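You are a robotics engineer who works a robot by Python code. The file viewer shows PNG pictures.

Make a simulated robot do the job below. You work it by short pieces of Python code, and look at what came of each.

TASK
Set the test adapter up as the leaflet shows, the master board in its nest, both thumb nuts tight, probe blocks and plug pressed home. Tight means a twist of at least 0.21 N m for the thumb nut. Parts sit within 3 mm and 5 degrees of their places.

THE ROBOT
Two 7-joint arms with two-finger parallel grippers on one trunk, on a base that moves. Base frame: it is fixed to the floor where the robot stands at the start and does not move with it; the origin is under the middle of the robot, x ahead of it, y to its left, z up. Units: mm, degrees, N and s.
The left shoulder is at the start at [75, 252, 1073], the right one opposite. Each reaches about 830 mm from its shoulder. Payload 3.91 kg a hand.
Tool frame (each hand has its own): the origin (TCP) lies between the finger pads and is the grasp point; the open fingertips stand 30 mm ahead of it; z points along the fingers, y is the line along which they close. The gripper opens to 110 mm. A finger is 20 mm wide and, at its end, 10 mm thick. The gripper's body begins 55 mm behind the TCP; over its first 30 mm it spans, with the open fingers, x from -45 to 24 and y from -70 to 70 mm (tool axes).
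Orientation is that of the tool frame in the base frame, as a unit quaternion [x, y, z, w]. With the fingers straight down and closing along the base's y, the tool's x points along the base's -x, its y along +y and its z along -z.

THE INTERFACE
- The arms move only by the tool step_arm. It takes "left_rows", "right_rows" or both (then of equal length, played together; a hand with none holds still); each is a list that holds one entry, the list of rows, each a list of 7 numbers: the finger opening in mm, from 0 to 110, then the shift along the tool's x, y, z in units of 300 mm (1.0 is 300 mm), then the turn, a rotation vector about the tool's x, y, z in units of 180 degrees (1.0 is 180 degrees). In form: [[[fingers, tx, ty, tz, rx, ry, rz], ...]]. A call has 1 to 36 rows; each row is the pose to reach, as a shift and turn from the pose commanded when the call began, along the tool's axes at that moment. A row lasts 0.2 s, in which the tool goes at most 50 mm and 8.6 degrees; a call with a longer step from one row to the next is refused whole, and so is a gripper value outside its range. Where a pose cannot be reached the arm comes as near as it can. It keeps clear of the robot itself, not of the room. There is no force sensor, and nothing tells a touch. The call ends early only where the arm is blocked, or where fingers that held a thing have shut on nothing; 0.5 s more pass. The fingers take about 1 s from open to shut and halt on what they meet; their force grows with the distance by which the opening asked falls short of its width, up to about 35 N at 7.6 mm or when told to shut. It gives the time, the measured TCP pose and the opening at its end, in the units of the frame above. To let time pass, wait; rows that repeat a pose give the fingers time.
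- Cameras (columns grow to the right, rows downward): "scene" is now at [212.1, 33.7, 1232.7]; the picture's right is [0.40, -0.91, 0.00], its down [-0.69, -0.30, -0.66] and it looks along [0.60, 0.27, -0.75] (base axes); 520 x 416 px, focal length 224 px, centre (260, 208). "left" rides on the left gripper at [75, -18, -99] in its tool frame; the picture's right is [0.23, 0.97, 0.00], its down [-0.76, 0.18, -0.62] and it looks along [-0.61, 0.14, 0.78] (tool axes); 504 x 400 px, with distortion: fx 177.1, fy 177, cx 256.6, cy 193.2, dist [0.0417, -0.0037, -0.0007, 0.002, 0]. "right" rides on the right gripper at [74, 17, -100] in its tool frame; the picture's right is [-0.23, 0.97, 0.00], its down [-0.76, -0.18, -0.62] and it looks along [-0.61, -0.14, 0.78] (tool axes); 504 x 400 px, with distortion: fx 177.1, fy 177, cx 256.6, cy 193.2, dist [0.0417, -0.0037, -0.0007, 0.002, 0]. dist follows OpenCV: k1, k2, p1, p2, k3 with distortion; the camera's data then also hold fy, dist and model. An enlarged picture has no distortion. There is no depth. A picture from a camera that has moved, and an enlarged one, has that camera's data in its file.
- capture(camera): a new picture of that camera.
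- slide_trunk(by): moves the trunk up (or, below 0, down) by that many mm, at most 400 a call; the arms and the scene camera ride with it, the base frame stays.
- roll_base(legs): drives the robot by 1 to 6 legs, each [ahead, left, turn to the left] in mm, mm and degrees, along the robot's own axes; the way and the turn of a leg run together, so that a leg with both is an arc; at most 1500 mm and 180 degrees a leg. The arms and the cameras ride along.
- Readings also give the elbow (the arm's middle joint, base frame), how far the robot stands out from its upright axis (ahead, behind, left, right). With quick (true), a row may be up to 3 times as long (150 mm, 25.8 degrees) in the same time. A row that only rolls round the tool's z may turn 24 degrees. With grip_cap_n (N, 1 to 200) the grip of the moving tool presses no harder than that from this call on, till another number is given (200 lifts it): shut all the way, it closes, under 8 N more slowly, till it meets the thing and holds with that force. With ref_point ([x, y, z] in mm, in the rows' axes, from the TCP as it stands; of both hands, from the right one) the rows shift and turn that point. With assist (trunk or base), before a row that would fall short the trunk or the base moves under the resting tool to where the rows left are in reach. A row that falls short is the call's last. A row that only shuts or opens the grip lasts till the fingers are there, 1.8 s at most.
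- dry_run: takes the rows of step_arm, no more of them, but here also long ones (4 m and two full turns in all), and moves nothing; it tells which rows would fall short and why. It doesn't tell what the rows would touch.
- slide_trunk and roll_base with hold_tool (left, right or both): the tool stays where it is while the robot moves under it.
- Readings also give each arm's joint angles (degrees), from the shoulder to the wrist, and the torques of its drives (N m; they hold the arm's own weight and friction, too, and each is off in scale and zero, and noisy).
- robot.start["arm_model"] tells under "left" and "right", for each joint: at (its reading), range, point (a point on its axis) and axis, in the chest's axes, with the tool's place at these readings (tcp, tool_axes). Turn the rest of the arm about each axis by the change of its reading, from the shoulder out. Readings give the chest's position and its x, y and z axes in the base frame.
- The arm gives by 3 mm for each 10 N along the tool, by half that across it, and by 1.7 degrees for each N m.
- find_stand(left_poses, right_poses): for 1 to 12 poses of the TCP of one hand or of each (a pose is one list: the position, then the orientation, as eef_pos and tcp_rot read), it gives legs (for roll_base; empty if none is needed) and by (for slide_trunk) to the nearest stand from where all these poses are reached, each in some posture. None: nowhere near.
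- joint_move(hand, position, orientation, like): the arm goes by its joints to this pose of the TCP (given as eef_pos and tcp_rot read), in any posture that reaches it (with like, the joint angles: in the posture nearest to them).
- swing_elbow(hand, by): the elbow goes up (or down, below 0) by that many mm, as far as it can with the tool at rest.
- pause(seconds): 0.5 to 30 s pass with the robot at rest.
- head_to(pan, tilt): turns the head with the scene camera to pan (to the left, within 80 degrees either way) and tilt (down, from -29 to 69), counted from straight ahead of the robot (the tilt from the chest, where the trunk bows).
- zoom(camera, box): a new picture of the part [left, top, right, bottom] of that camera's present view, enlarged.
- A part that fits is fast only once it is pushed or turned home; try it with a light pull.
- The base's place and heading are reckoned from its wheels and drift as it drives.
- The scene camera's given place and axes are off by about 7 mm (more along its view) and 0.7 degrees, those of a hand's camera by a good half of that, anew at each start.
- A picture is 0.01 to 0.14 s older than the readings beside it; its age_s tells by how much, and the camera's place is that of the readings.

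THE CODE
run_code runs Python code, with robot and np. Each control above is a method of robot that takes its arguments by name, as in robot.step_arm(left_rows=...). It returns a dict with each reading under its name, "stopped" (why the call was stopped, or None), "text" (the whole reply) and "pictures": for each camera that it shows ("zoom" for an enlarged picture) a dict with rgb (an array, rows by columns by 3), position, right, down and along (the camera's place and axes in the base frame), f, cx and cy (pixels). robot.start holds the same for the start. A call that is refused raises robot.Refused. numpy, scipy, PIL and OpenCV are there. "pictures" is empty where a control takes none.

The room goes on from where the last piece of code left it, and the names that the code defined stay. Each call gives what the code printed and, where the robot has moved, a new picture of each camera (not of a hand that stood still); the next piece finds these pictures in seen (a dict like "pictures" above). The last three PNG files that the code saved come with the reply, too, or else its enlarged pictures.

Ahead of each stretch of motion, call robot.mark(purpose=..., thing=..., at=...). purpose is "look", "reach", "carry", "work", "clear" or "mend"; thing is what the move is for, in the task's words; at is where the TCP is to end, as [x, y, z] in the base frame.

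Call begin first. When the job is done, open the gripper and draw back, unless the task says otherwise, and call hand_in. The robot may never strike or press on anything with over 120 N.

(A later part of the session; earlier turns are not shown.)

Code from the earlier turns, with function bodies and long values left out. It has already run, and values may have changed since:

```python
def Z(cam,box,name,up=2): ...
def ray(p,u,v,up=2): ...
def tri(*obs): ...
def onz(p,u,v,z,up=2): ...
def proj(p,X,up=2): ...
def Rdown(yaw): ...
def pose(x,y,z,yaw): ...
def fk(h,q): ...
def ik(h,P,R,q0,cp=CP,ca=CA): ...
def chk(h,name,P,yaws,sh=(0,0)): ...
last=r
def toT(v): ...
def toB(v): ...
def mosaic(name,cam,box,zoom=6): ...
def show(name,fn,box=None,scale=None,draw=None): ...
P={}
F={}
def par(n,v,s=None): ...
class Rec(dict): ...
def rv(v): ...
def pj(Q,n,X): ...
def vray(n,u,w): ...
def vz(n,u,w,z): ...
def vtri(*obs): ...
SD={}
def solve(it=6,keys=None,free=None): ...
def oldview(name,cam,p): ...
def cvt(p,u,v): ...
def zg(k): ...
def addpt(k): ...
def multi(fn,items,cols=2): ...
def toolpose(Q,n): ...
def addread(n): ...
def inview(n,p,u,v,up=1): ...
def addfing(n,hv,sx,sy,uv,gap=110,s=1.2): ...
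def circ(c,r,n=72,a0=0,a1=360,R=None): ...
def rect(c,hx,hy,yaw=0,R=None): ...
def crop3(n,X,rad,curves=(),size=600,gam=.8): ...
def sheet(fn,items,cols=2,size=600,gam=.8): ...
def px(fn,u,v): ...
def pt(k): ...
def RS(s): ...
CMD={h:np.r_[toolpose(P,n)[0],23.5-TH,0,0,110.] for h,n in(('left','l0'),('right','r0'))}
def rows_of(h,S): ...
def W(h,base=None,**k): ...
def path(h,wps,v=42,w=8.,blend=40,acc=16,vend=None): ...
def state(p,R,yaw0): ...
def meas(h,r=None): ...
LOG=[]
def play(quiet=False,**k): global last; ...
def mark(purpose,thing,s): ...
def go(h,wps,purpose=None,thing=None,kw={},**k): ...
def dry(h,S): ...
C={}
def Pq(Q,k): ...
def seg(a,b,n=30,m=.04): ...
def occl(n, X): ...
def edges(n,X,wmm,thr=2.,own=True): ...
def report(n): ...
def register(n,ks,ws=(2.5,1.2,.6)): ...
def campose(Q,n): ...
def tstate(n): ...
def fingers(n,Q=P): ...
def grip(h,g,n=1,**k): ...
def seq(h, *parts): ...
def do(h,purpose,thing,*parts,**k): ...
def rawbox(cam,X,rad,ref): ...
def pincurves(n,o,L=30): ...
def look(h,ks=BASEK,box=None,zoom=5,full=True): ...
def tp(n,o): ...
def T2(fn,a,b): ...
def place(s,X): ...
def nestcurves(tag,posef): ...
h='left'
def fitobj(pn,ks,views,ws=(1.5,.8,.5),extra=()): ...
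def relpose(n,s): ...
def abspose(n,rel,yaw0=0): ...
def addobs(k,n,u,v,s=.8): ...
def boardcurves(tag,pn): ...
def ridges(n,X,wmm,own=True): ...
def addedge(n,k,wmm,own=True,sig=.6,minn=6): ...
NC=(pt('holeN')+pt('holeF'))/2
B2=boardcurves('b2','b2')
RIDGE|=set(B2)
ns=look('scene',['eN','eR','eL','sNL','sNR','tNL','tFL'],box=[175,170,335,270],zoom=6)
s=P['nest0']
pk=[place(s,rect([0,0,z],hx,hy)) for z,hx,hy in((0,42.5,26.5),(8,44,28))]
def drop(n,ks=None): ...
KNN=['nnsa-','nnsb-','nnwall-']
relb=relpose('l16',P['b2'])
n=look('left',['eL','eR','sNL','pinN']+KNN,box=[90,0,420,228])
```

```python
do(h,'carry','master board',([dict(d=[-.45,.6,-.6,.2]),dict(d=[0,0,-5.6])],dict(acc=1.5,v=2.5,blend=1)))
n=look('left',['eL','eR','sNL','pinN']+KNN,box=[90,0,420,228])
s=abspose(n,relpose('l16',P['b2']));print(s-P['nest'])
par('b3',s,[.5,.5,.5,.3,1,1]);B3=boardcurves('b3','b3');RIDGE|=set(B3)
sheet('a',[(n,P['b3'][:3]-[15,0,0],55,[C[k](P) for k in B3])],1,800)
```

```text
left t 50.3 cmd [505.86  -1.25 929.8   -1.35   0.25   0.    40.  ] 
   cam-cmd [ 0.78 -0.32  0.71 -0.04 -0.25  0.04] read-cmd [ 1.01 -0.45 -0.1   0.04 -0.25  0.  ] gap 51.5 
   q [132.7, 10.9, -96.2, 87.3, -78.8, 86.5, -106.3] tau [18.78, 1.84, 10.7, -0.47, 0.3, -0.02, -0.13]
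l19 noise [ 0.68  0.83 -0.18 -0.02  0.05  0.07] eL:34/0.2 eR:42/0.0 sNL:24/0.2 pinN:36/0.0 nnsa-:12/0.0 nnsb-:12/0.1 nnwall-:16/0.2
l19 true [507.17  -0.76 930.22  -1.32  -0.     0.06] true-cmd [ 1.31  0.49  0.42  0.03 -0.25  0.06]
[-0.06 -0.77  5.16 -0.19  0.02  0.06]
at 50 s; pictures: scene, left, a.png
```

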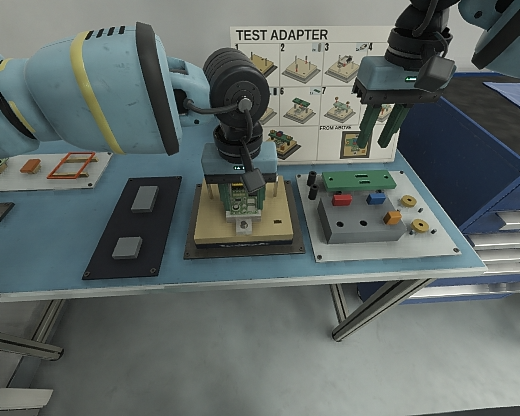

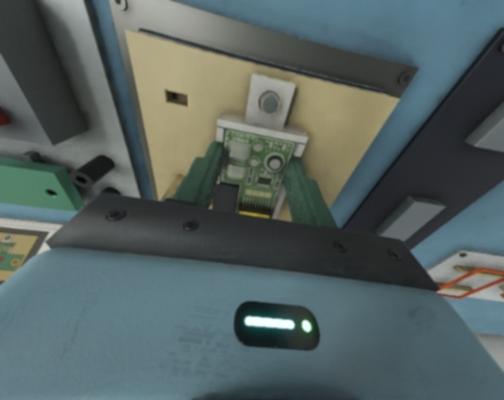

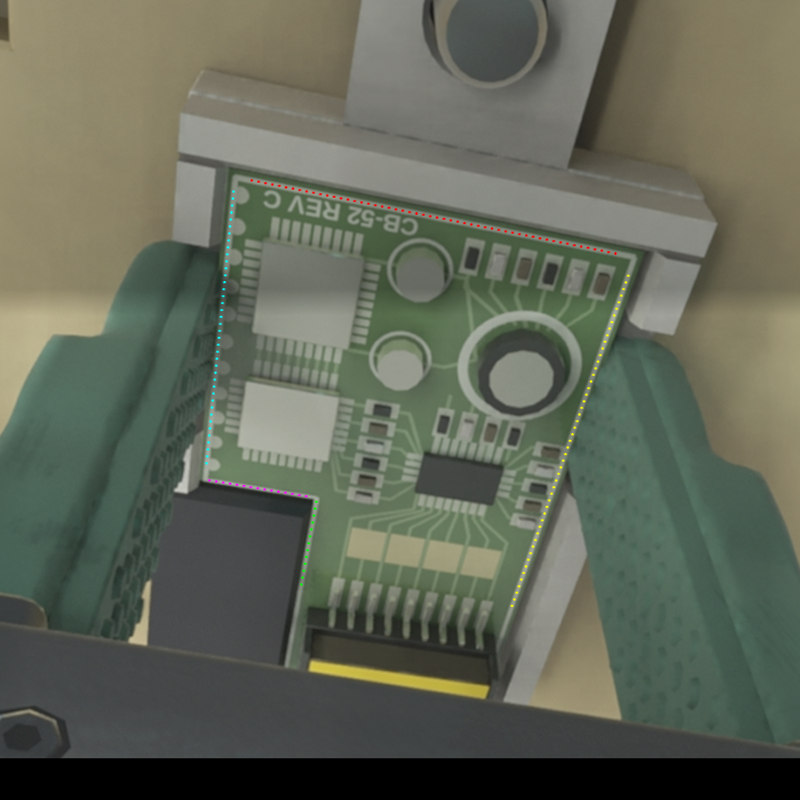

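```python
do(h,'clear','master board',62,([dict(z=1020),dict(p=[570,300,1060],yaw=-28)],dict(blend=30,acc=10)))
ns=look('scene',['eN','eR','eL','eF','sNL','sNR','tNL','tFL','pinN','postL','postR'],box=[175,170,335,270],zoom=6)
par('b4',P['nest']+[0,0,1.6,0,0,0],[.3,.3,2,.3,2,2]);B4=boardcurves('b4','b4');RIDGE|=set(B4)
nl=look('left',['eL','eF','sNL','sFL','kNR','kFR','kFL','postL','pinF'],box=[0,0,330,200])
fitobj('b4',B4[1:],[ns],ws=(.6,.5));print(P['b4']-P['nest'],SD['b4'])
sheet('a',[(m,P['b4'][:3],r,[C[k](P) for k in B4]) for m,r in((ns,60),(nl,75))],2,750)
```

```text
left t 54.2 cmd [ 570.    300.   1060.    -28.      0.25    0.     62.  ] 
   cam-cmd [-0.3   1.7  -0.83 -0.02 -0.11  0.06] read-cmd [-0.02  1.23 -1.6  -0.14 -0.15  0.21] gap 62.2 
   q [140.4, 43.0, -88.7, 79.7, -78.6, 106.3, -169.9] tau [17.66, -1.45, 9.55, -0.38, 0.18, 0.08, -0.11]
s20 noise [ 0.01  0.09  0.06 -0.02 -0.   -0.01] eN:60/0.0 eR:60/0.0 eL:60/0.0 eF:58/0.2 sNL:24/0.0 sNR:24/0.0 tNL:24/0.0 tFL:24/0.0 pinN:36/0.2 postL:36/0.2 postR:36/0.2
l21 noise [ 0.2  -0.07 -0.08 -0.03  0.05  0.05] eL:60/0.2 eF:24/0.0 sNL:24/0.2 kFL:24/0.2 postL:36/0.2
l21 true [ 569.94  301.58 1058.87  -28.      0.1     0.14] true-cmd [-0.06  1.58 -1.13 -0.   -0.15  0.14]
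[ 0.07 -0.66  4.67 -0.1   0.06 -0.02] [0.29 0.05 0.35 0.14 0.93 1.4 ]
at 54 s; pictures: scene, left, a.png
```

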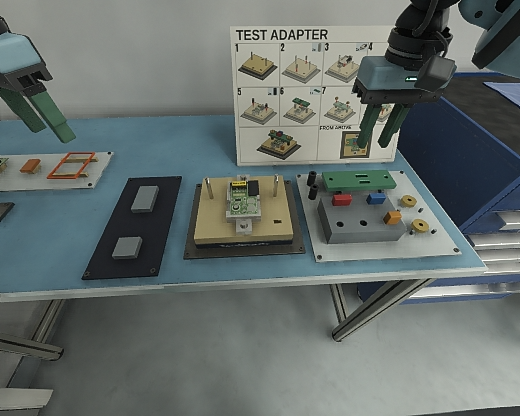

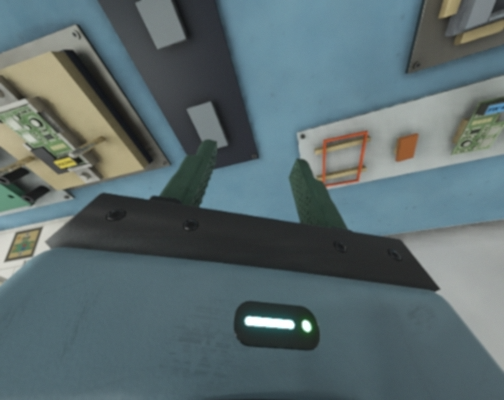

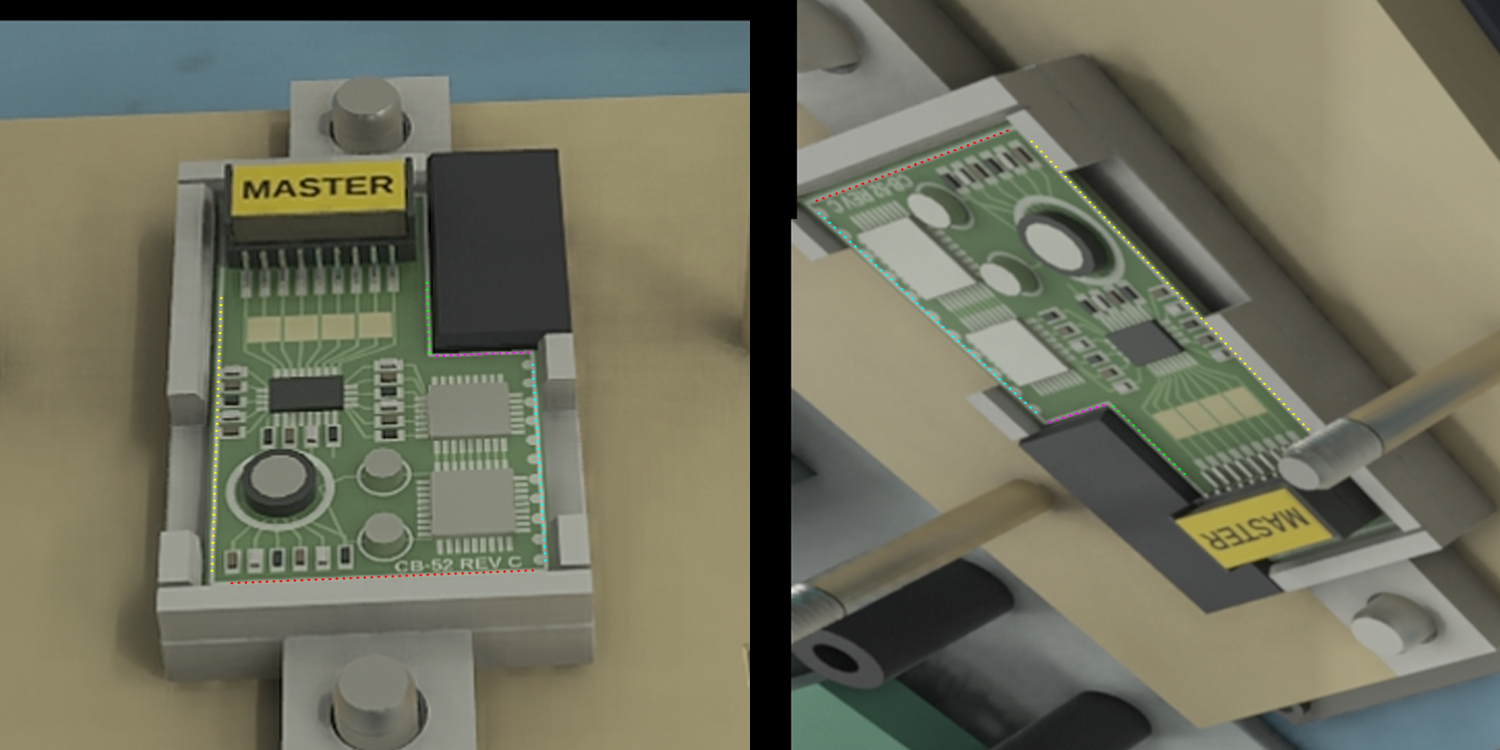

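```python
ns=look('scene',['eN','eL','sNL','kNL','kNR','kFR'],box=[78,170,240,285],zoom=6)
X=np.array([455,218,868.])
sheet('a',[(ns,X,40),(nl,X,40)],2,650)
```

```text
s22 noise [ 0.06 -0.01 -0.08 -0.01 -0.01 -0.  ] eN:27/0.0 eL:60/0.0 sNL:24/0.0 kNL:24/0.2 kNR:24/0.1 kFR:24/0.0
at 54 s; pictures: a.png
```

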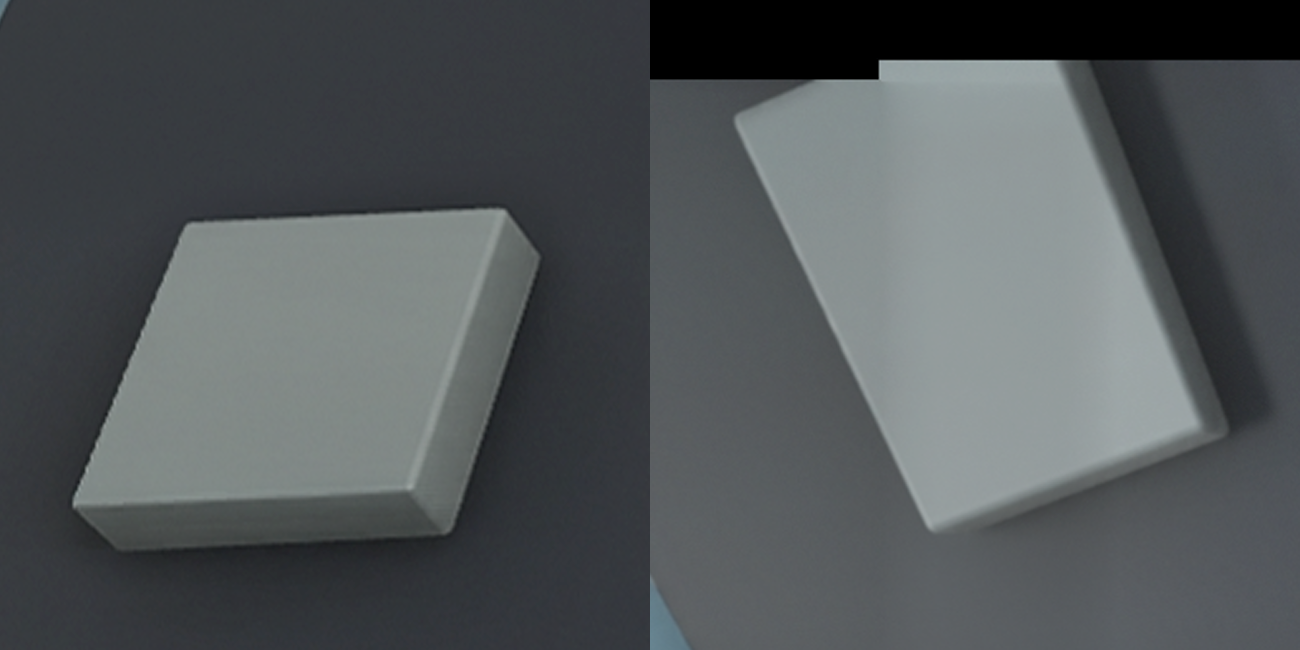

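```python
print(T2('a',(187,223),(1203,424)),T2('a',(505,209),(932,532)),T2('a',(411,488),(735,119)),P['b0'][2])
fitobj('b4',B4,[nl],ws=(.6,.5));print(P['b4']-P['nest'],SD['b4'])
X=(pt('brL')+pt('brR'))/2
sheet('a',[('r8',X,95),('s0',X,100)],2,750)
print(pt('sp1'),pt('sp2'),pt('postL'),pt('postR'),P['r_sp'])
```

```text
(array([471.  , 240.21, 867.6 ]), [0.23, 0.23]) (array([471.19, 200.86, 867.38]), [0.0, 0.0]) (array([431.84, 200.93, 867.38]), [0.07, 0.07]) 872.4884807433125
[-0.09 -0.64  4.84 -0.1   0.06 -0.02] [0.06 0.05 0.07 0.11 0.18 0.22]
[ 565.46 -155.58  889.85] [ 608.91 -160.63  889.85] [544.29  66.41 948.11] [544.04 -65.69 948.11] [4.36]
at 54 s; pictures: a.png
```

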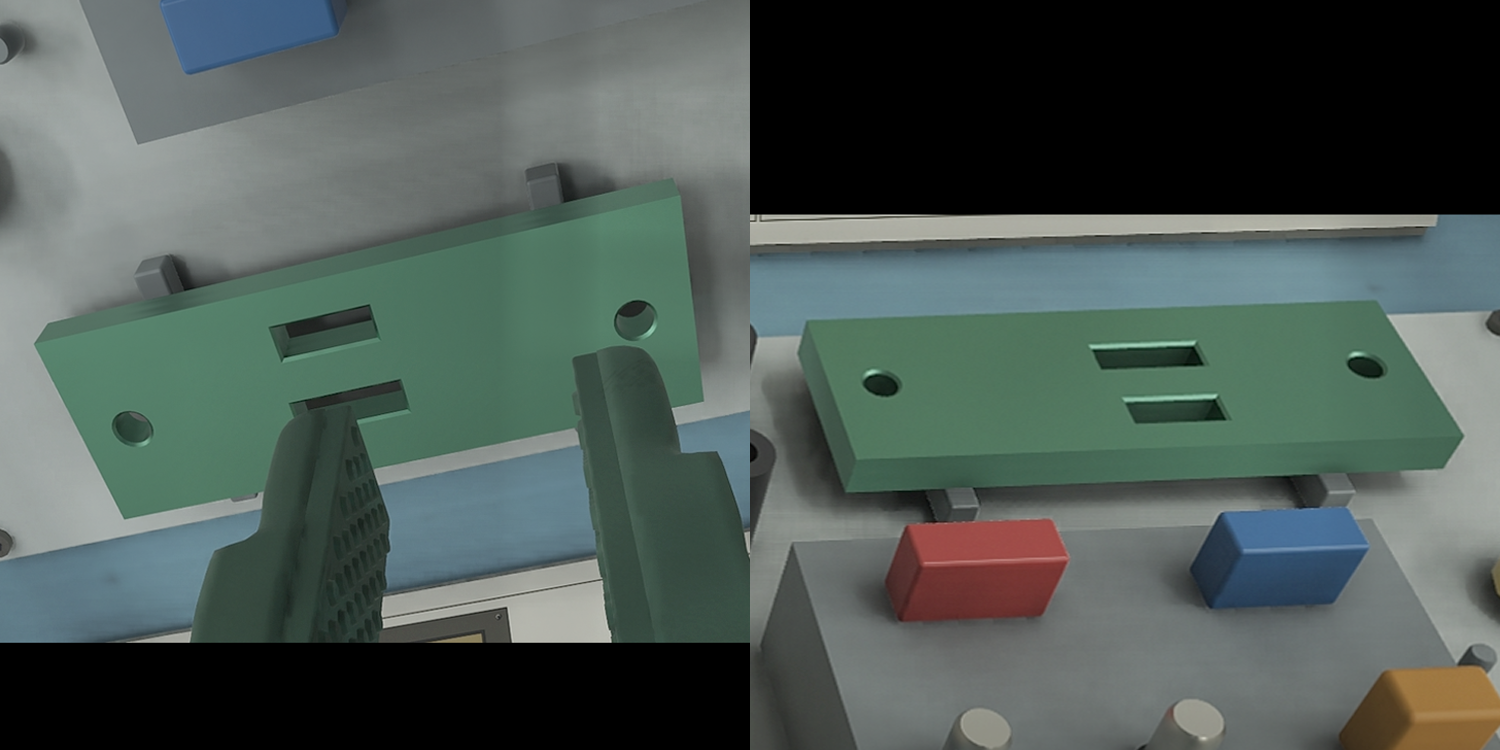

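```python
for k,a,b in [('NL',(680,196),(854,459)),('NR',(35,345),(1463,435)),('FR',(124,519),(1375,301)),('FL',(703,400),(808,321)),('NLbot',(672,178),(846,492)),('NRbot',(48,324),(1443,467)),
 ('s1 NL',(372,304),(1130,424)),('s1 NR',(268,327),(1231,420)),('s1 FL',(380,339),(1121,397)),('s1 FR',(281,362),(1219,394)),('s2 NL',(403,379),(1097,370)),('s2 FL',(411,413),(1089,345)),('s2 NR',(289,403),(1209,366)),('rail',(527,181),(978,505)),('holder FR',(138,144),(1371,520))]:
    print(k,*T2('a',a,b))
print('leaflet',vtri(('s0',961,35),('r8',1171/.55,526/.55)),vz('s0',961,40,851),vz('s0',1905,15,851))
it=[]
for X in([516,-188,911],[516,-262,911],[462,-269,918]):
    for m in('r8','s0','r1'): it.append((m,np.array(X)-[0,0,6],30))
sheet('b',it,3,450)
```

```text
NL [ 573.42 -189.68  877.28] [0.21, 0.21]
NR [ 572.78 -349.59  878.1 ] [0.02, 0.02]
FR [ 626.81 -350.18  877.29] [0.14, 0.14]
FL [ 626.16 -190.16  878.18] [0.01, 0.01]
NLbot [ 572.84 -189.97  865.96] [0.01, 0.01]
NRbot [ 572.44 -349.54  866.74] [0.03, 0.03]
s1 NL [ 582.3  -265.28  877.17] [0.3, 0.3]
s1 NR [ 581.8  -291.75  877.78] [0.19, 0.19]
s1 FL [ 591.07 -265.6   878.46] [0.42, 0.42]
s1 FR [ 591.04 -291.65  878.51] [0.05, 0.05]
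s2 NL [ 603.25 -263.41  877.27] [0.12, 0.12]
s2 FL [ 612.6  -263.98  877.98] [0.07, 0.07]
s2 NR [ 602.82 -293.73  877.65] [0.04, 0.04]
rail [ 565.79 -223.11  866.21] [0.34, 0.34]
holder FR [ 530.55 -299.8   893.47] [0.01, 0.01]
leaflet (array([690.11,  16.53, 854.28]), [0.08, 0.08]) [690.85  16.8  851.  ] [ 685.28 -406.71  851.  ]
at 54 s; pictures: b.png
```

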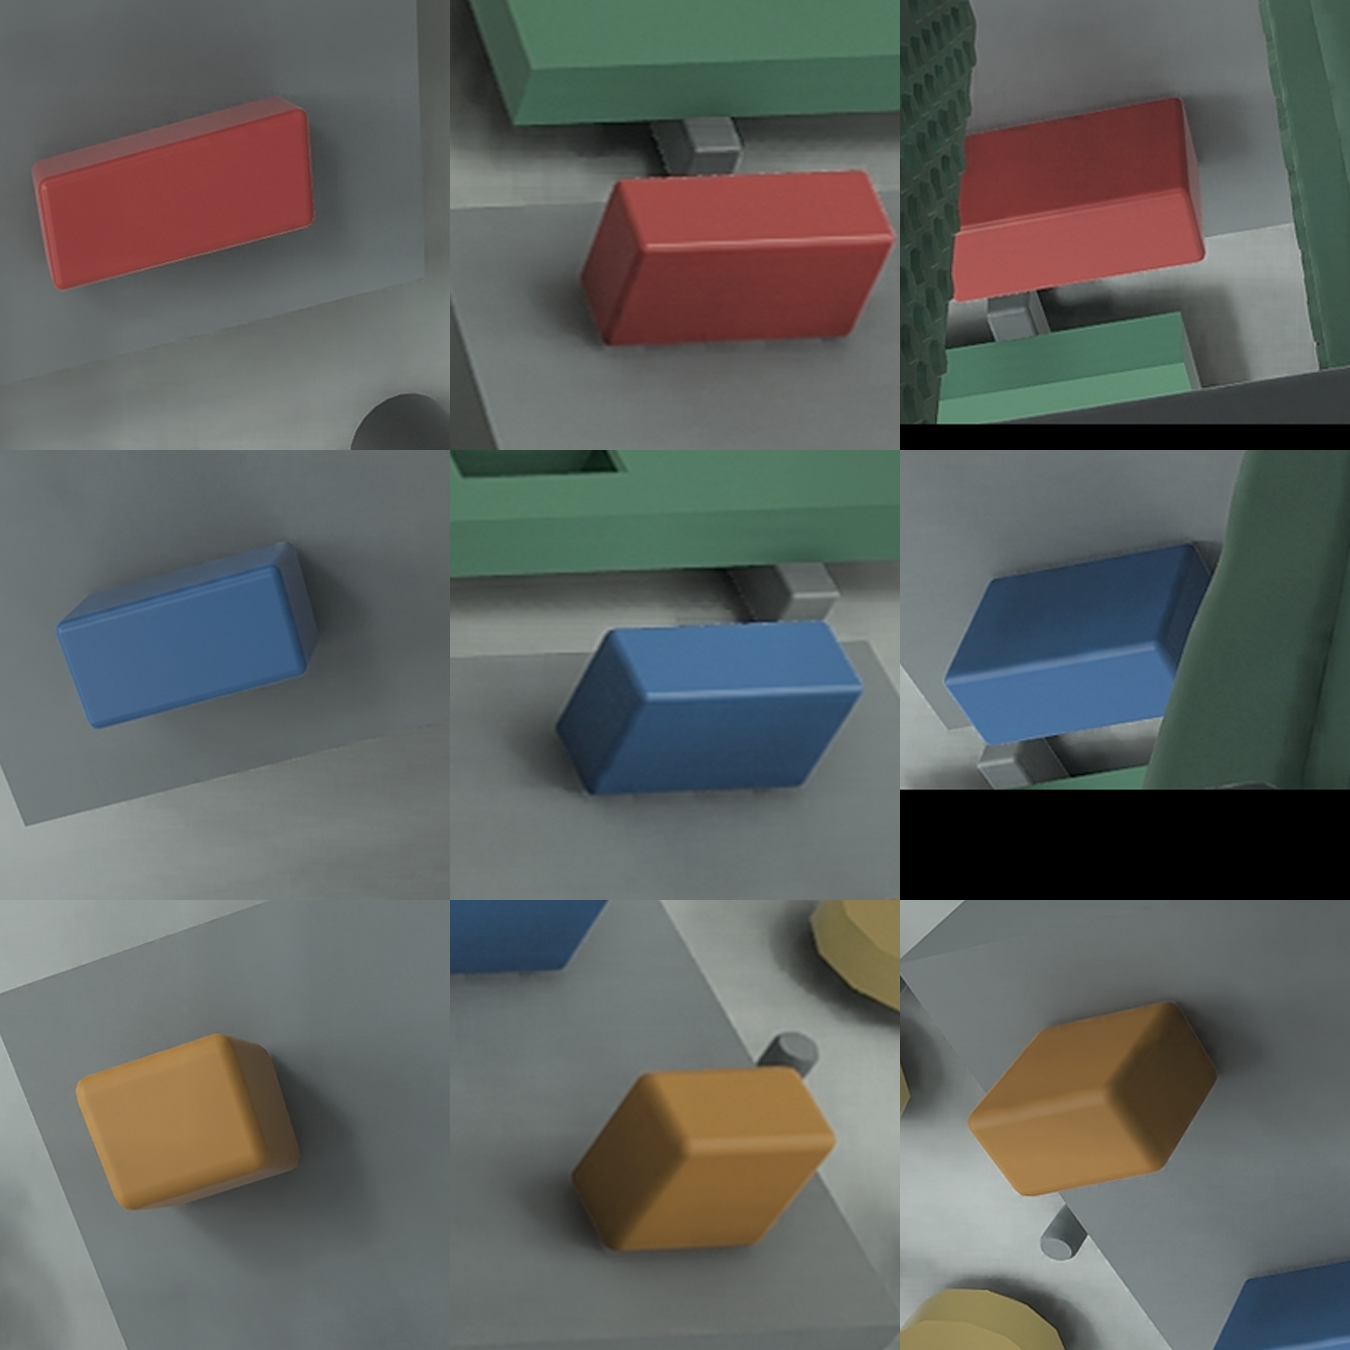

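```python
h='right'
X=pt('sp1');Y=pt('postL')
do(h,'reach','first spacer',([dict(p=[X[0]-.2,X[1]-.2,975],yaw=.2),dict(z=902)],dict(blend=30,acc=10)),0)
do(h,'carry','first spacer',([dict(z=1022),dict(p=[Y[0]-.4,Y[1]-.2,1022]),dict(z=998)],dict(blend=28,acc=10)))
n=look(h,['eL','eF','sFL','kFR','kFL','pinF','pinN'],box=[60,0,480,228]);print(tp(n,[0,0,46])-pt('postL'))
def spcurves(tag,pn):
    C[tag+'i']=lambda Q:place(Q[pn],circ([0,0,0],Q['r_sp'][0],36,0,350))
    C[tag+'o']=lambda Q:place(Q[pn],circ([0,0,0],9,16,130,230))
    C[tag+'o2']=lambda Q:place(Q[pn],circ([0,0,0],9,16,-50,40))
    C[tag+'b']=lambda Q:place(Q[pn],circ([0,0,-34],9,24,115,240))
    return [tag+k for k in('i','o','o2','b')]
def fitsp(tag,n,others=()):
    par(tag,np.r_[tp(n,[0,0,12.2]),0,0,0],[1,.5,1,.01,.3,.7]);ks=spcurves(tag,tag);fitobj(tag,ks,[n]+list(others),ws=(1.5,.8,.4));return ks
ks=fitsp('spA',n);print(P['spA'],SD['spA'],relpose(n,P['spA'])[0],place(P['spA'],[0,0,-34])-pt('postL'))
nl=look('left',['eL','eF','sNL','sFL','kFR','kFL'],box=[0,0,300,200])
sheet('a',[(m,pt('postL')+[0,0,15],30,[C[k](P) for k in ks]+[C['postL'](P)]) for m in(n,nl)],2,700,.6)
```

```text
right t 56.7 cmd [ 565.26 -155.78  902.      0.2     0.      0.      0.  ] 
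   cam-cmd [-1.57  0.08 16.92 -0.05 -0.14 -0.72] read-cmd [-0.65  0.41 17.9  -0.12 -0.02 -0.7 ] gap 0.1 
   q [127.0, 31.8, -91.9, 89.3, -85.9, 90.9, -122.3] tau [-0.84, -1.61, -3.17, 2.99, 0.6, -0.87, 0.23]
right t 59.7 cmd [543.89  66.21 998.     0.2    0.     0.     0.  ] 
   cam-cmd [-1.49  0.05 -0.81 -0.    0.   -0.17] read-cmd [-0.56  1.23 -1.9   0.02  0.09 -0.14] gap 0.1 
   q [134.0, -2.7, -87.8, 63.6, -79.7, 96.9, -112.6] tau [16.29, 2.24, 6.26, 0.64, -0.14, -0.05, 0.14]
r23 noise [ 0.84  0.56 -0.92 -0.04  0.03 -0.02] eL:58/0.0 eF:27/0.0 sFL:24/0.2 kFR:24/0.1 kFL:24/0.2 pinF:36/0.5 pinN:36/0.1
r23 true [543.18  66.74 996.27   0.18  -0.03  -0.15] true-cmd [-0.71  0.53 -1.73 -0.02 -0.03 -0.15]
[-1.01  0.27  2.18]
[542.99  66.92 983.88   0.     0.04   0.03] [0.51 0.21 0.91 0.01 0.29 0.66] [ 0.21  0.19 12.39] [-1.33  0.49  1.79]
l24 noise [-0.06 -0.19 -0.07 -0.03  0.01  0.01] eL:60/0.0 eF:23/0.0 sNL:24/0.2 kFL:24/0.2
l24 true [ 569.77  301.37 1059.35  -28.07    0.11    0.13] true-cmd [-0.23  1.37 -0.65 -0.07 -0.14  0.13]
at 60 s; pictures: scene, right, a.png
```

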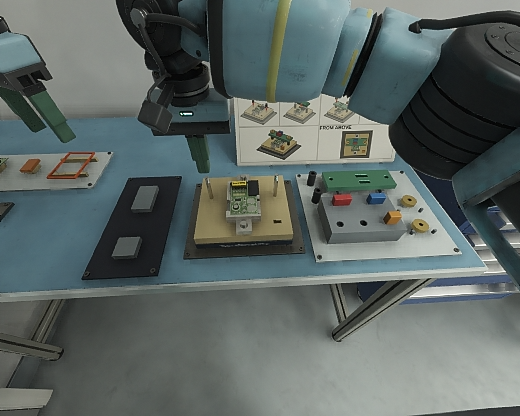

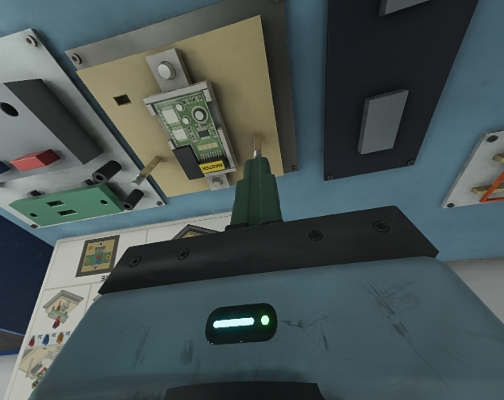

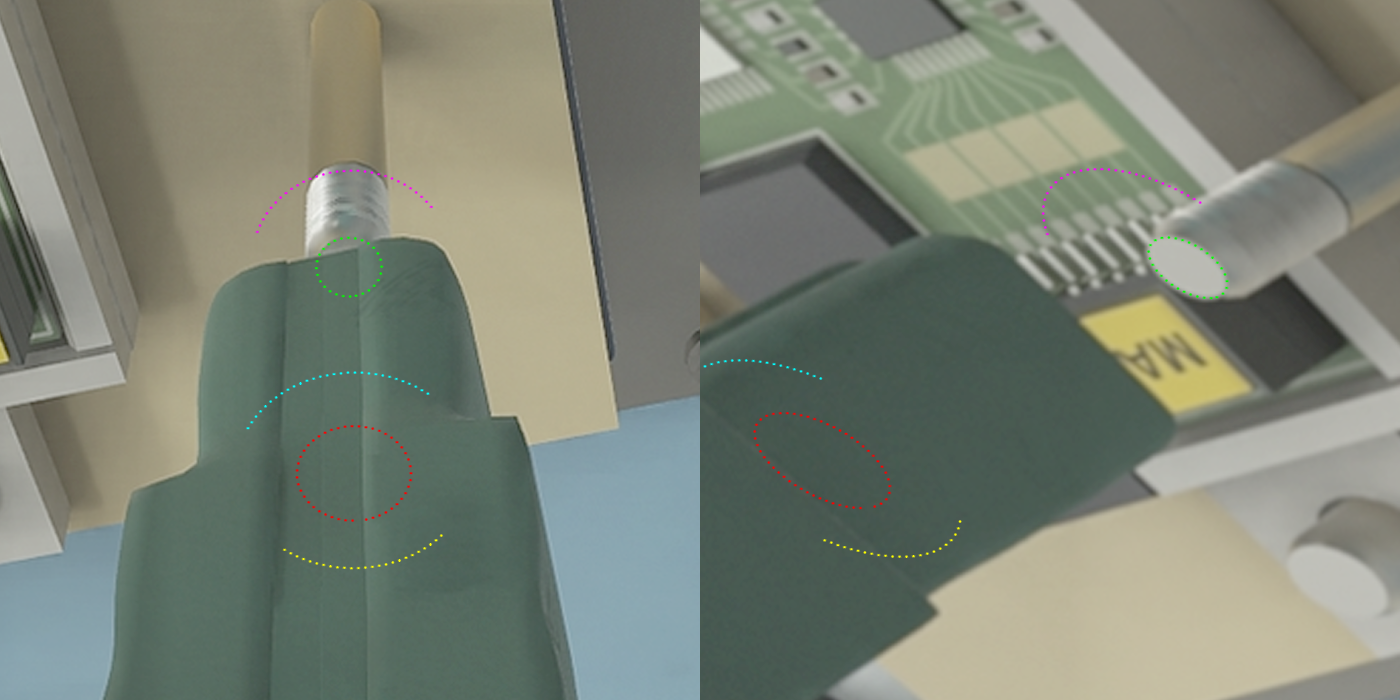

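```python
drop(None,ks);drop('r23',['pinF'])
print(LOG[-2][4]['text'])
ns=look('scene',['eN','eR','sNR','tNL','tFL','tFR','tNR','sFR'],box=[270,160,468,270],zoom=6)
cv=[circ(pt(k)-[0,0,z],9) for k in('sp1','sp2') for z in(0,34)]
sheet('a',[(ns,pt('sp1')+[0,0,-12],60,cv),(nl,pt('sp1')+[0,0,-12],70,cv)],2,700,.6)
c0=CMD[h].copy();CMD[h]=np.array([555,-235,1030,0,0,0,28.]);X=pt('sp1')
print(seq(h,([dict(p=[X[0]-.2,X[1]-.2,975],yaw=.2),dict(z=902)],dict(blend=30,acc=10)),0));CMD[h]=c0
```

```text
clock: 56.7
left_eef_pos: [403.9, 500.3, 1060.0]
left_tcp_rot: [0.044, 0.999, 0.0, -0.001]
left_finger_gap: 62.2
left_joint angles: [141.0, 43.0, -90.0, 79.8, -78.0, 105.7, -170.1]
left_joint torques: [18.57, -1.42, 9.31, -0.46, 0.18, 0.03, -0.03]
left_elbow: [115.1, 549.6, 1159.7]
right_eef_pos: [580.3, 78.6, 919.9]
right_tcp_rot: [-0.201, 0.98, 0.001, 0.006]
right_finger_gap: 0.1
right_joint angles: [127.0, 31.8, -91.9, 89.3, -85.9, 90.9, -122.3]
right_joint torques: [-0.84, -1.61, -3.17, 2.99, 0.6, -0.87, 0.23]
right_elbow: [499.9, -222.4, 1101.1]
right joints allow a turn about the tool's z of: [290.0, -50.0]
trunk travel left (down, up): [-336.0, 178.0]
robot x, y, heading: [-1.4, 0.5, 23.5]
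stands out: [622.0, 311.0, 524.0, 470.0]
chest position: [52.3, 22.2, 1083.2]
chest axes: [[0.7822, 0.3403, -0.5219], [-0.3989, 0.917, 0.0], [0.4785, 0.2082, 0.853]]
head pan, tilt: [-4.0, 50.0]
s25 noise [ 0.09 -0.08  0.14 -0.    0.02 -0.  ] eN:13/0.0 eR:60/0.0 sNR:24/0.0 tNL:24/0.0 tFL:24/0.2 tFR:23/0.2 tNR:24/0.2 sFR:24/0.0
[[ 555.52 -230.99 1027.21    0.01    0.      0.     28.  ]
 [ 556.92 -220.28 1019.78    0.04    0.      0.     28.  ]
 [ 559.18 -202.88 1007.71    0.08    0.      0.     28.  ]
 [ 562.32 -178.82  990.96    0.14    0.      0.     28.  ]
 [ 564.94 -158.63  963.95    0.19    0.      0.     28.  ]
 [ 565.32 -155.76  936.4     0.2     0.      0.     28.  ]
 [ 565.32 -155.76  916.74    0.2     0.      0.     28.  ]
 [ 565.32 -155.76  905.28    0.2     0.      0.     28.  ]
 [ 565.32 -155.76  902.      0.2     0.      0.     28.  ]
 [ 565.32 -155.76  902.      0.2     0.      0.      0.  ]]
at 60 s; pictures: a.png
```

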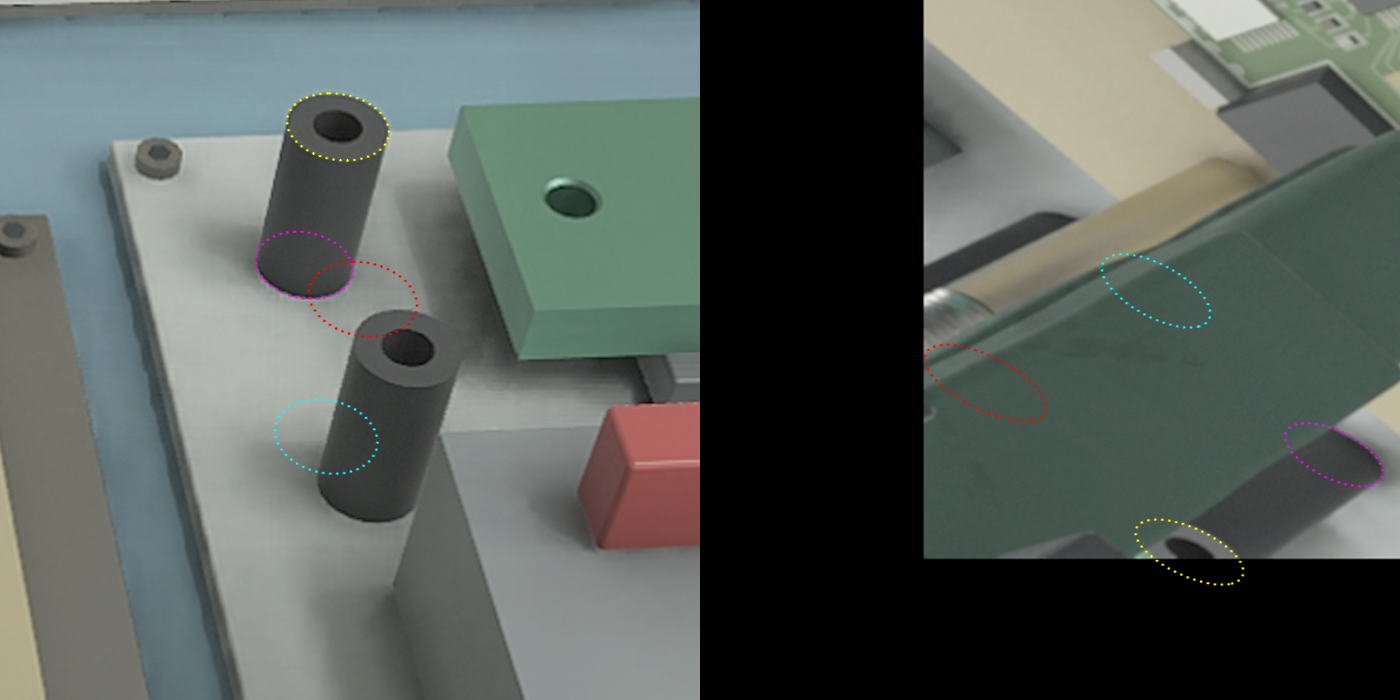

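```python
X=vz(*px('a',408,347),P['z_sp'][0]);print(X)
do(h,'mend','first spacer',([dict(z=1020,g=12),dict(p=[X[0],X[1],1020],g=34),dict(z=932)],dict(blend=30,acc=10)))
n=look(h,['eR','eF','sFR','tFL','tFR','sp2','nut2'],box=[40,0,480,228])
par('spA0',np.r_[X,0,0,0],[2,2,.1,.01,.01,.01]);ks=spcurves('spA0','spA0');fitobj('spA0',ks,[n,ns]);print(P['spA0'])
sheet('a',[(n,X,35,[C[k](P) for k in ks]+fingers(n))],1,600,.6)
```

```text
[ 553.88 -160.57  889.84]
right t 62.3 cmd [ 553.88 -160.57  932.      0.2     0.      0.     34.  ] 
   cam-cmd [ 0.16  0.05 -0.52 -0.06  0.01  0.08] read-cmd [-0.8   0.33 -0.7   0.02 -0.09  0.14] gap 33.5 
   q [127.5, 33.4, -90.5, 91.8, -84.8, 92.7, -121.3] tau [15.37, 0.21, 7.37, 0.51, -0.14, -0.09, 0.15]
r26 noise [ 0.3  -0.3  -0.4   0.   -0.01  0.05] eR:53/0.2 eF:36/0.1 sp2:36/0.2 nut2:36/0.0
r26 true [ 554.28 -160.69  931.13    0.19   -0.      0.08] true-cmd [ 0.4  -0.12 -0.87 -0.01 -0.    0.08]
[ 553.63 -160.53  889.82   -0.      0.     -0.  ]
at 62 s; pictures: scene, right, a.png
```

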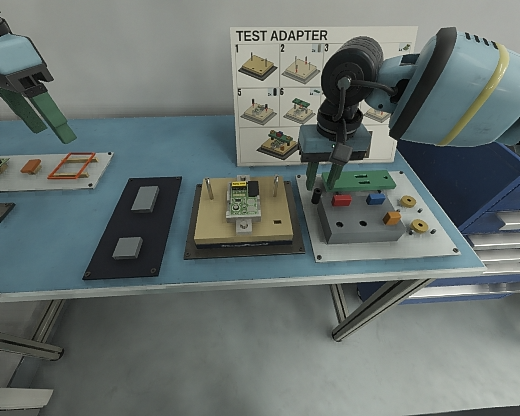

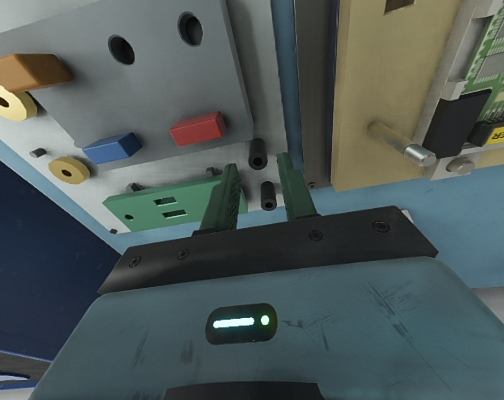

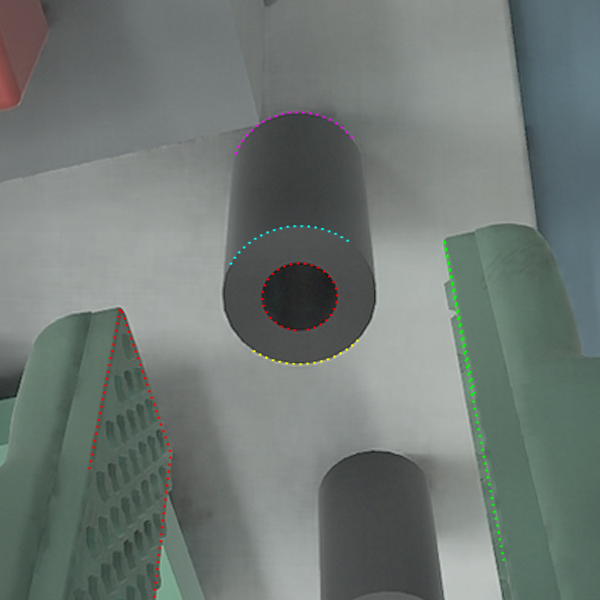

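```python
def okz(h,tol=2.8):
    e=(LOG[-1][2][2]+LOG[-1][3][2])/2-CMD[h][2]
    assert abs(e)<tol,('height off',e)
def okgap(h,lo,hi): assert lo<last[h+'_finger_gap']<hi,('gap',last[h+'_finger_gap'])
do(h,'reach','first spacer',([dict(p=[553.4,-160.5,902.5],g=30)],dict(acc=8)));okz(h)
do(h,'reach','first spacer',0);okgap(h,14,19)
Y=pt('postL')
do(h,'carry','first spacer',([dict(z=1030),dict(p=[Y[0]+.5,Y[1]-.3,1030]),dict(z=999.5)],dict(blend=28,acc=10)))
n=look(h,['eL','eF','sFL','kFR','kFL','pinN'],box=[60,0,480,228]);print(tp(n,[0,0,46])-pt('postL'))
nl=look('left',['eL','eF','sNL','kFL'],box=[0,0,300,200])
ks=fitsp('spA',n);print(P['spA'],SD['spA'],relpose(n,P['spA'])[0],place(P['spA'],[0,0,-34])-pt('postL'))
sheet('a',[(m,pt('postL')+[0,0,15],30,[C[k](P) for k in ks]+[place(P['spA'],circ([0,0,-34],9)),C['postL'](P)]) for m in(n,nl)],2,700,.6)
```

```text
right t 63.4 cmd [ 553.4 -160.5  902.5    0.2    0.     0.    30. ] 
   cam-cmd [-0.02  0.07 -0.77 -0.04 -0.02  0.04] read-cmd [ 0.68 -0.71 -0.5   0.02 -0.07  0.25] gap 30.1 
   q [124.8, 33.7, -91.5, 92.6, -87.2, 90.2, -120.9] tau [15.33, 0.55, 7.32, 1.29, -0.17, -0.06, 0.1]
right t 64.0 cmd [ 553.4 -160.5  902.5    0.2    0.     0.     0. ] 
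   cam-cmd [-0.13  0.05 -0.75 -0.03 -0.01  0.03] read-cmd [ 0.68 -0.71 -0.5   0.02 -0.07  0.25] gap 16.8 
   q [124.8, 33.7, -91.5, 92.6, -87.2, 90.2, -120.9] tau [15.21, 0.45, 7.33, 0.95, -0.09, -0.01, 0.14]
right t 67.1 cmd [544.81  66.14 999.5    0.2    0.     0.     0.  ] 
   cam-cmd [ 0.45 -0.09 -0.75  0.03  0.06  0.02] read-cmd [-0.97  0.21 -0.5   0.02 -0.09  0.14] gap 16.8 
   q [134.0, -2.9, -87.7, 62.9, -79.5, 97.1, -113.0] tau [15.94, 2.33, 6.01, 0.24, -0.17, -0.13, 0.11]
r27 noise [-0.87  0.62  0.42 -0.05  0.08 -0.07] eL:48/0.1 eF:25/0.0 sFL:17/0.2 kFR:24/0.0 kFL:24/0.2 pinN:36/0.1
r27 true [544.21  66.49 999.02   0.17   0.01   0.09] true-cmd [-0.6   0.35 -0.48 -0.03  0.01  0.09]
[-0.16  0.07  4.83]
l28 noise [-0.06 -0.06  0.07 -0.02  0.    0.01] eL:60/0.0 eF:23/0.0 sNL:24/0.2 kFL:24/0.2
l28 true [ 569.69  301.41 1059.4   -28.07    0.11    0.11] true-cmd [-0.31  1.41 -0.6  -0.07 -0.14  0.11]
[544.56  66.57 986.79  -0.     0.05  -0.04] [0.18 0.06 0.27 0.01 0.15 0.13] [-0.36  0.09 12.24] [0.28 0.17 4.6 ]
at 67 s; pictures: scene, right, a.png
```

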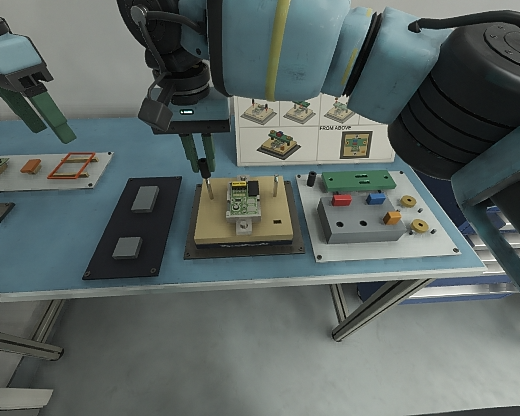

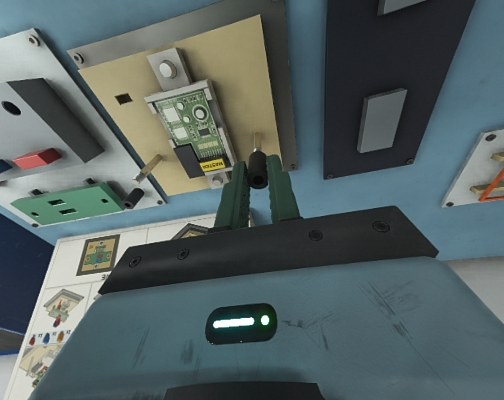

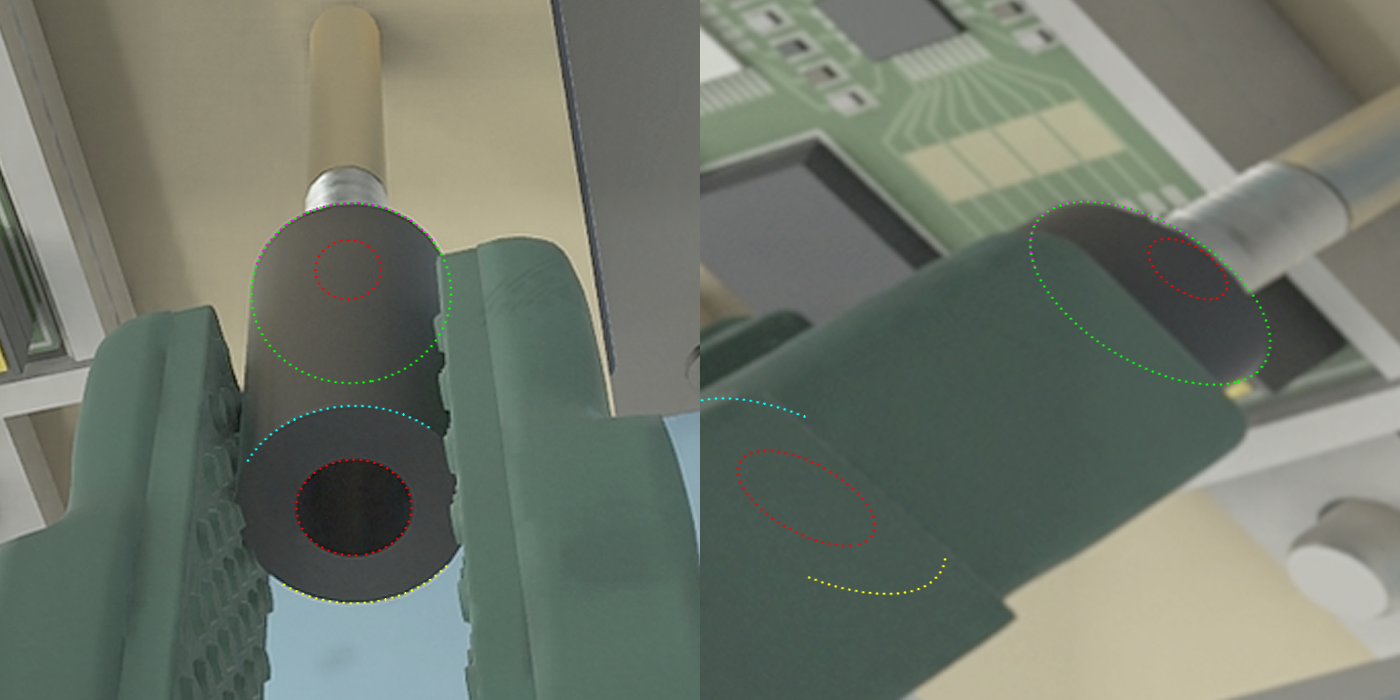

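```python
do(h,'carry','first spacer',([dict(d=[-.25,-.1,-13])],dict(acc=3,v=4)));okz(h)
do(h,'carry','first spacer',([dict(d=[0,0,-50.3])],dict(acc=5,v=12)));okz(h)
do(h,'clear','first spacer',30)
X=pt('sp2')
do(h,'reach','second spacer',([dict(z=1020),dict(p=[X[0],X[1],1020]),dict(z=932)],dict(blend=25,acc=10)))
n=look(h,['eR','eF','sFR','tFL','tFR','sp2','nut2'],box=[40,0,480,228]);print(pt('sp2'))
sheet('a',[(n,X,35,[C['sp2'](P)]+fingers(n))],1,500,.6)
```

```text
right t 68.2 cmd [544.56  66.04 986.5    0.2    0.     0.     0.  ] 
   cam-cmd [-0.86 -0.56  0.01 -0.03  0.02  0.17] read-cmd [-0.31  0.25  0.2   0.02 -0.07  0.25] gap 16.8 
   q [132.8, -2.4, -88.3, 64.1, -80.2, 96.1, -112.6] tau [15.79, 2.29, 5.88, 0.18, -0.14, -0.08, 0.18]
right t 69.9 cmd [544.56  66.04 936.2    0.2    0.     0.     0.  ] 
   cam-cmd [-1.73  0.02 -1.06 -0.07 -0.07  0.17] read-cmd [-0.72 -0.45  0.3   0.02 -0.07  0.25] gap 16.8 
   q [129.3, -1.7, -92.1, 66.7, -81.8, 91.0, -111.5] tau [16.1, 1.85, 6.35, 0.42, -0.15, -0.03, 0.12]
right t 70.5 cmd [544.56  66.04 936.2    0.2    0.     0.    30.  ] 
   cam-cmd [-1.83  0.05 -1.16 -0.08 -0.07  0.17] read-cmd [-0.76 -0.54  0.3   0.02 -0.07  0.25] gap 29.8 
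   q [129.3, -1.7, -92.1, 66.7, -81.8, 91.0, -111.5] tau [16.17, 1.58, 6.43, 0.63, -0.08, 0.02, 0.14]
right t 73.8 cmd [ 608.87 -160.64  932.      0.2     0.      0.     30.  ] 
   cam-cmd [-0.12  0.   -0.93 -0.08  0.03  0.2 ] read-cmd [-0.46 -0.37 -1.9   0.02 -0.07  0.25] gap 29.8 
   q [127.6, 26.9, -91.3, 75.6, -85.1, 92.9, -131.0] tau [16.87, -0.07, 6.62, 0.6, -0.21, -0.1, 0.1]
r29 noise [ 0.8  -0.58  0.46  0.19  0.08  0.09] eR:28/0.2 eF:30/0.4 sFR:24/0.3 tFR:22/0.6 sp2:36/0.6
r29 true [ 609.4  -160.71  931.2     0.21    0.16    0.24] true-cmd [ 0.53 -0.07 -0.8   0.01  0.16  0.24]
[ 608.75 -160.62  889.92]
at 74 s; pictures: scene, right, a.png
```

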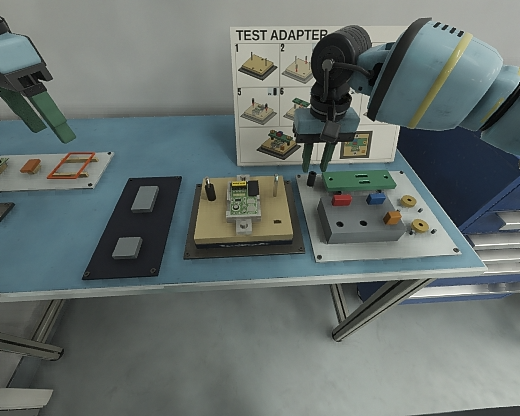

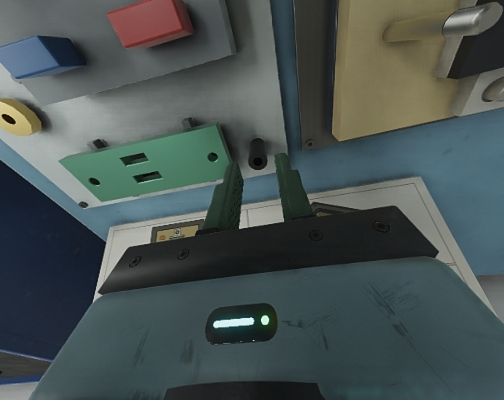

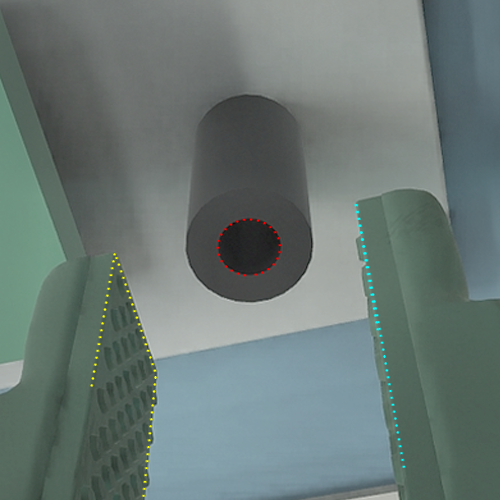

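```python
drop('r29');P['n_r29'][:]=0;register('r29',['eF','sFR','tFR','sp2'],ws=(1.2,.8,.5))
do(h,'reach','second spacer',([dict(p=[608.5,-160.55,902.5],g=27)],dict(acc=8)));okz(h)
do(h,'reach','second spacer',0);okgap(h,14,19)
Y=pt('postR')
do(h,'carry','second spacer',([dict(z=1025),dict(p=[Y[0]+.1,Y[1]-.2,1025]),dict(z=999.5)],dict(blend=28,acc=10)))
n=look(h,['eF','eL','sFR','tFL','pinN','pinF','postL'],box=[60,0,480,228]);print(tp(n,[0,0,46])-pt('postR'))
ks=fitsp('spB',n);print(P['spB'],SD['spB'],relpose(n,P['spB'])[0],place(P['spB'],[0,0,-34])-pt('postR'))
sheet('a',[(m,pt('postR')+[0,0,15],30,[C[k](P) for k in ks]+[place(P['spB'],circ([0,0,-34],9)),C['postR'](P)]) for m in(n,)],1,600,.6)
```

```text
r29 noise [ 0.36  0.22  0.67 -0.08 -0.01  0.02] eF:28/0.0 sFR:24/0.2 tFR:24/0.2 sp2:36/0.2
right t 74.8 cmd [ 608.5  -160.55  902.5     0.2     0.      0.     27.  ] 
   cam-cmd [0.53 0.88 0.06 0.07 0.02 0.27] read-cmd [ 0.25  1.35  0.5   0.02 -0.07  0.25] gap 26.9 
   q [125.0, 27.2, -92.1, 76.4, -86.8, 90.4, -130.6] tau [17.08, 0.85, 6.74, 1.27, -0.12, -0.08, 0.15]
right t 75.4 cmd [ 608.5  -160.55  902.5     0.2     0.      0.      0.  ] 
   cam-cmd [0.5  0.77 0.17 0.06 0.02 0.26] read-cmd [ 0.21  1.26  0.5   0.02 -0.07  0.25] gap 16.8 
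   q [125.0, 27.2, -92.1, 76.4, -86.8, 90.4, -130.6] tau [17.03, 0.53, 6.89, 0.82, -0.13, -0.02, 0.15]
right t 78.2 cmd [544.07 -65.89 999.5    0.2    0.     0.     0.  ] 
   cam-cmd [-0.25 -0.16 -0.71 -0.06 -0.05  0.26] read-cmd [-1.39 -0.44  0.1   0.02 -0.07  0.25] gap 16.8 
   q [134.6, 19.5, -88.6, 84.0, -78.2, 97.0, -114.3] tau [16.21, 1.3, 7.1, 0.47, -0.07, 0.07, 0.11]
r30 noise [-0.46 -0.24  0.13  0.02 -0.04  0.09] eF:35/0.0 eL:50/0.2 pinN:36/0.0 pinF:36/0.2 postL:36/0.1
r30 true [543.38 -66.15 999.08   0.21  -0.04   0.23] true-cmd [-0.69 -0.25 -0.42  0.01 -0.04  0.23]
[-0.77 -0.5   4.9 ]
[543.93 -66.05 985.67  -0.     0.2   -0.  ] [0.18 0.06 0.28 0.01 0.15 0.14] [-0.6   0.11 13.4 ] [-0.04 -0.24  3.49]
at 78 s; pictures: scene, right, a.png
```

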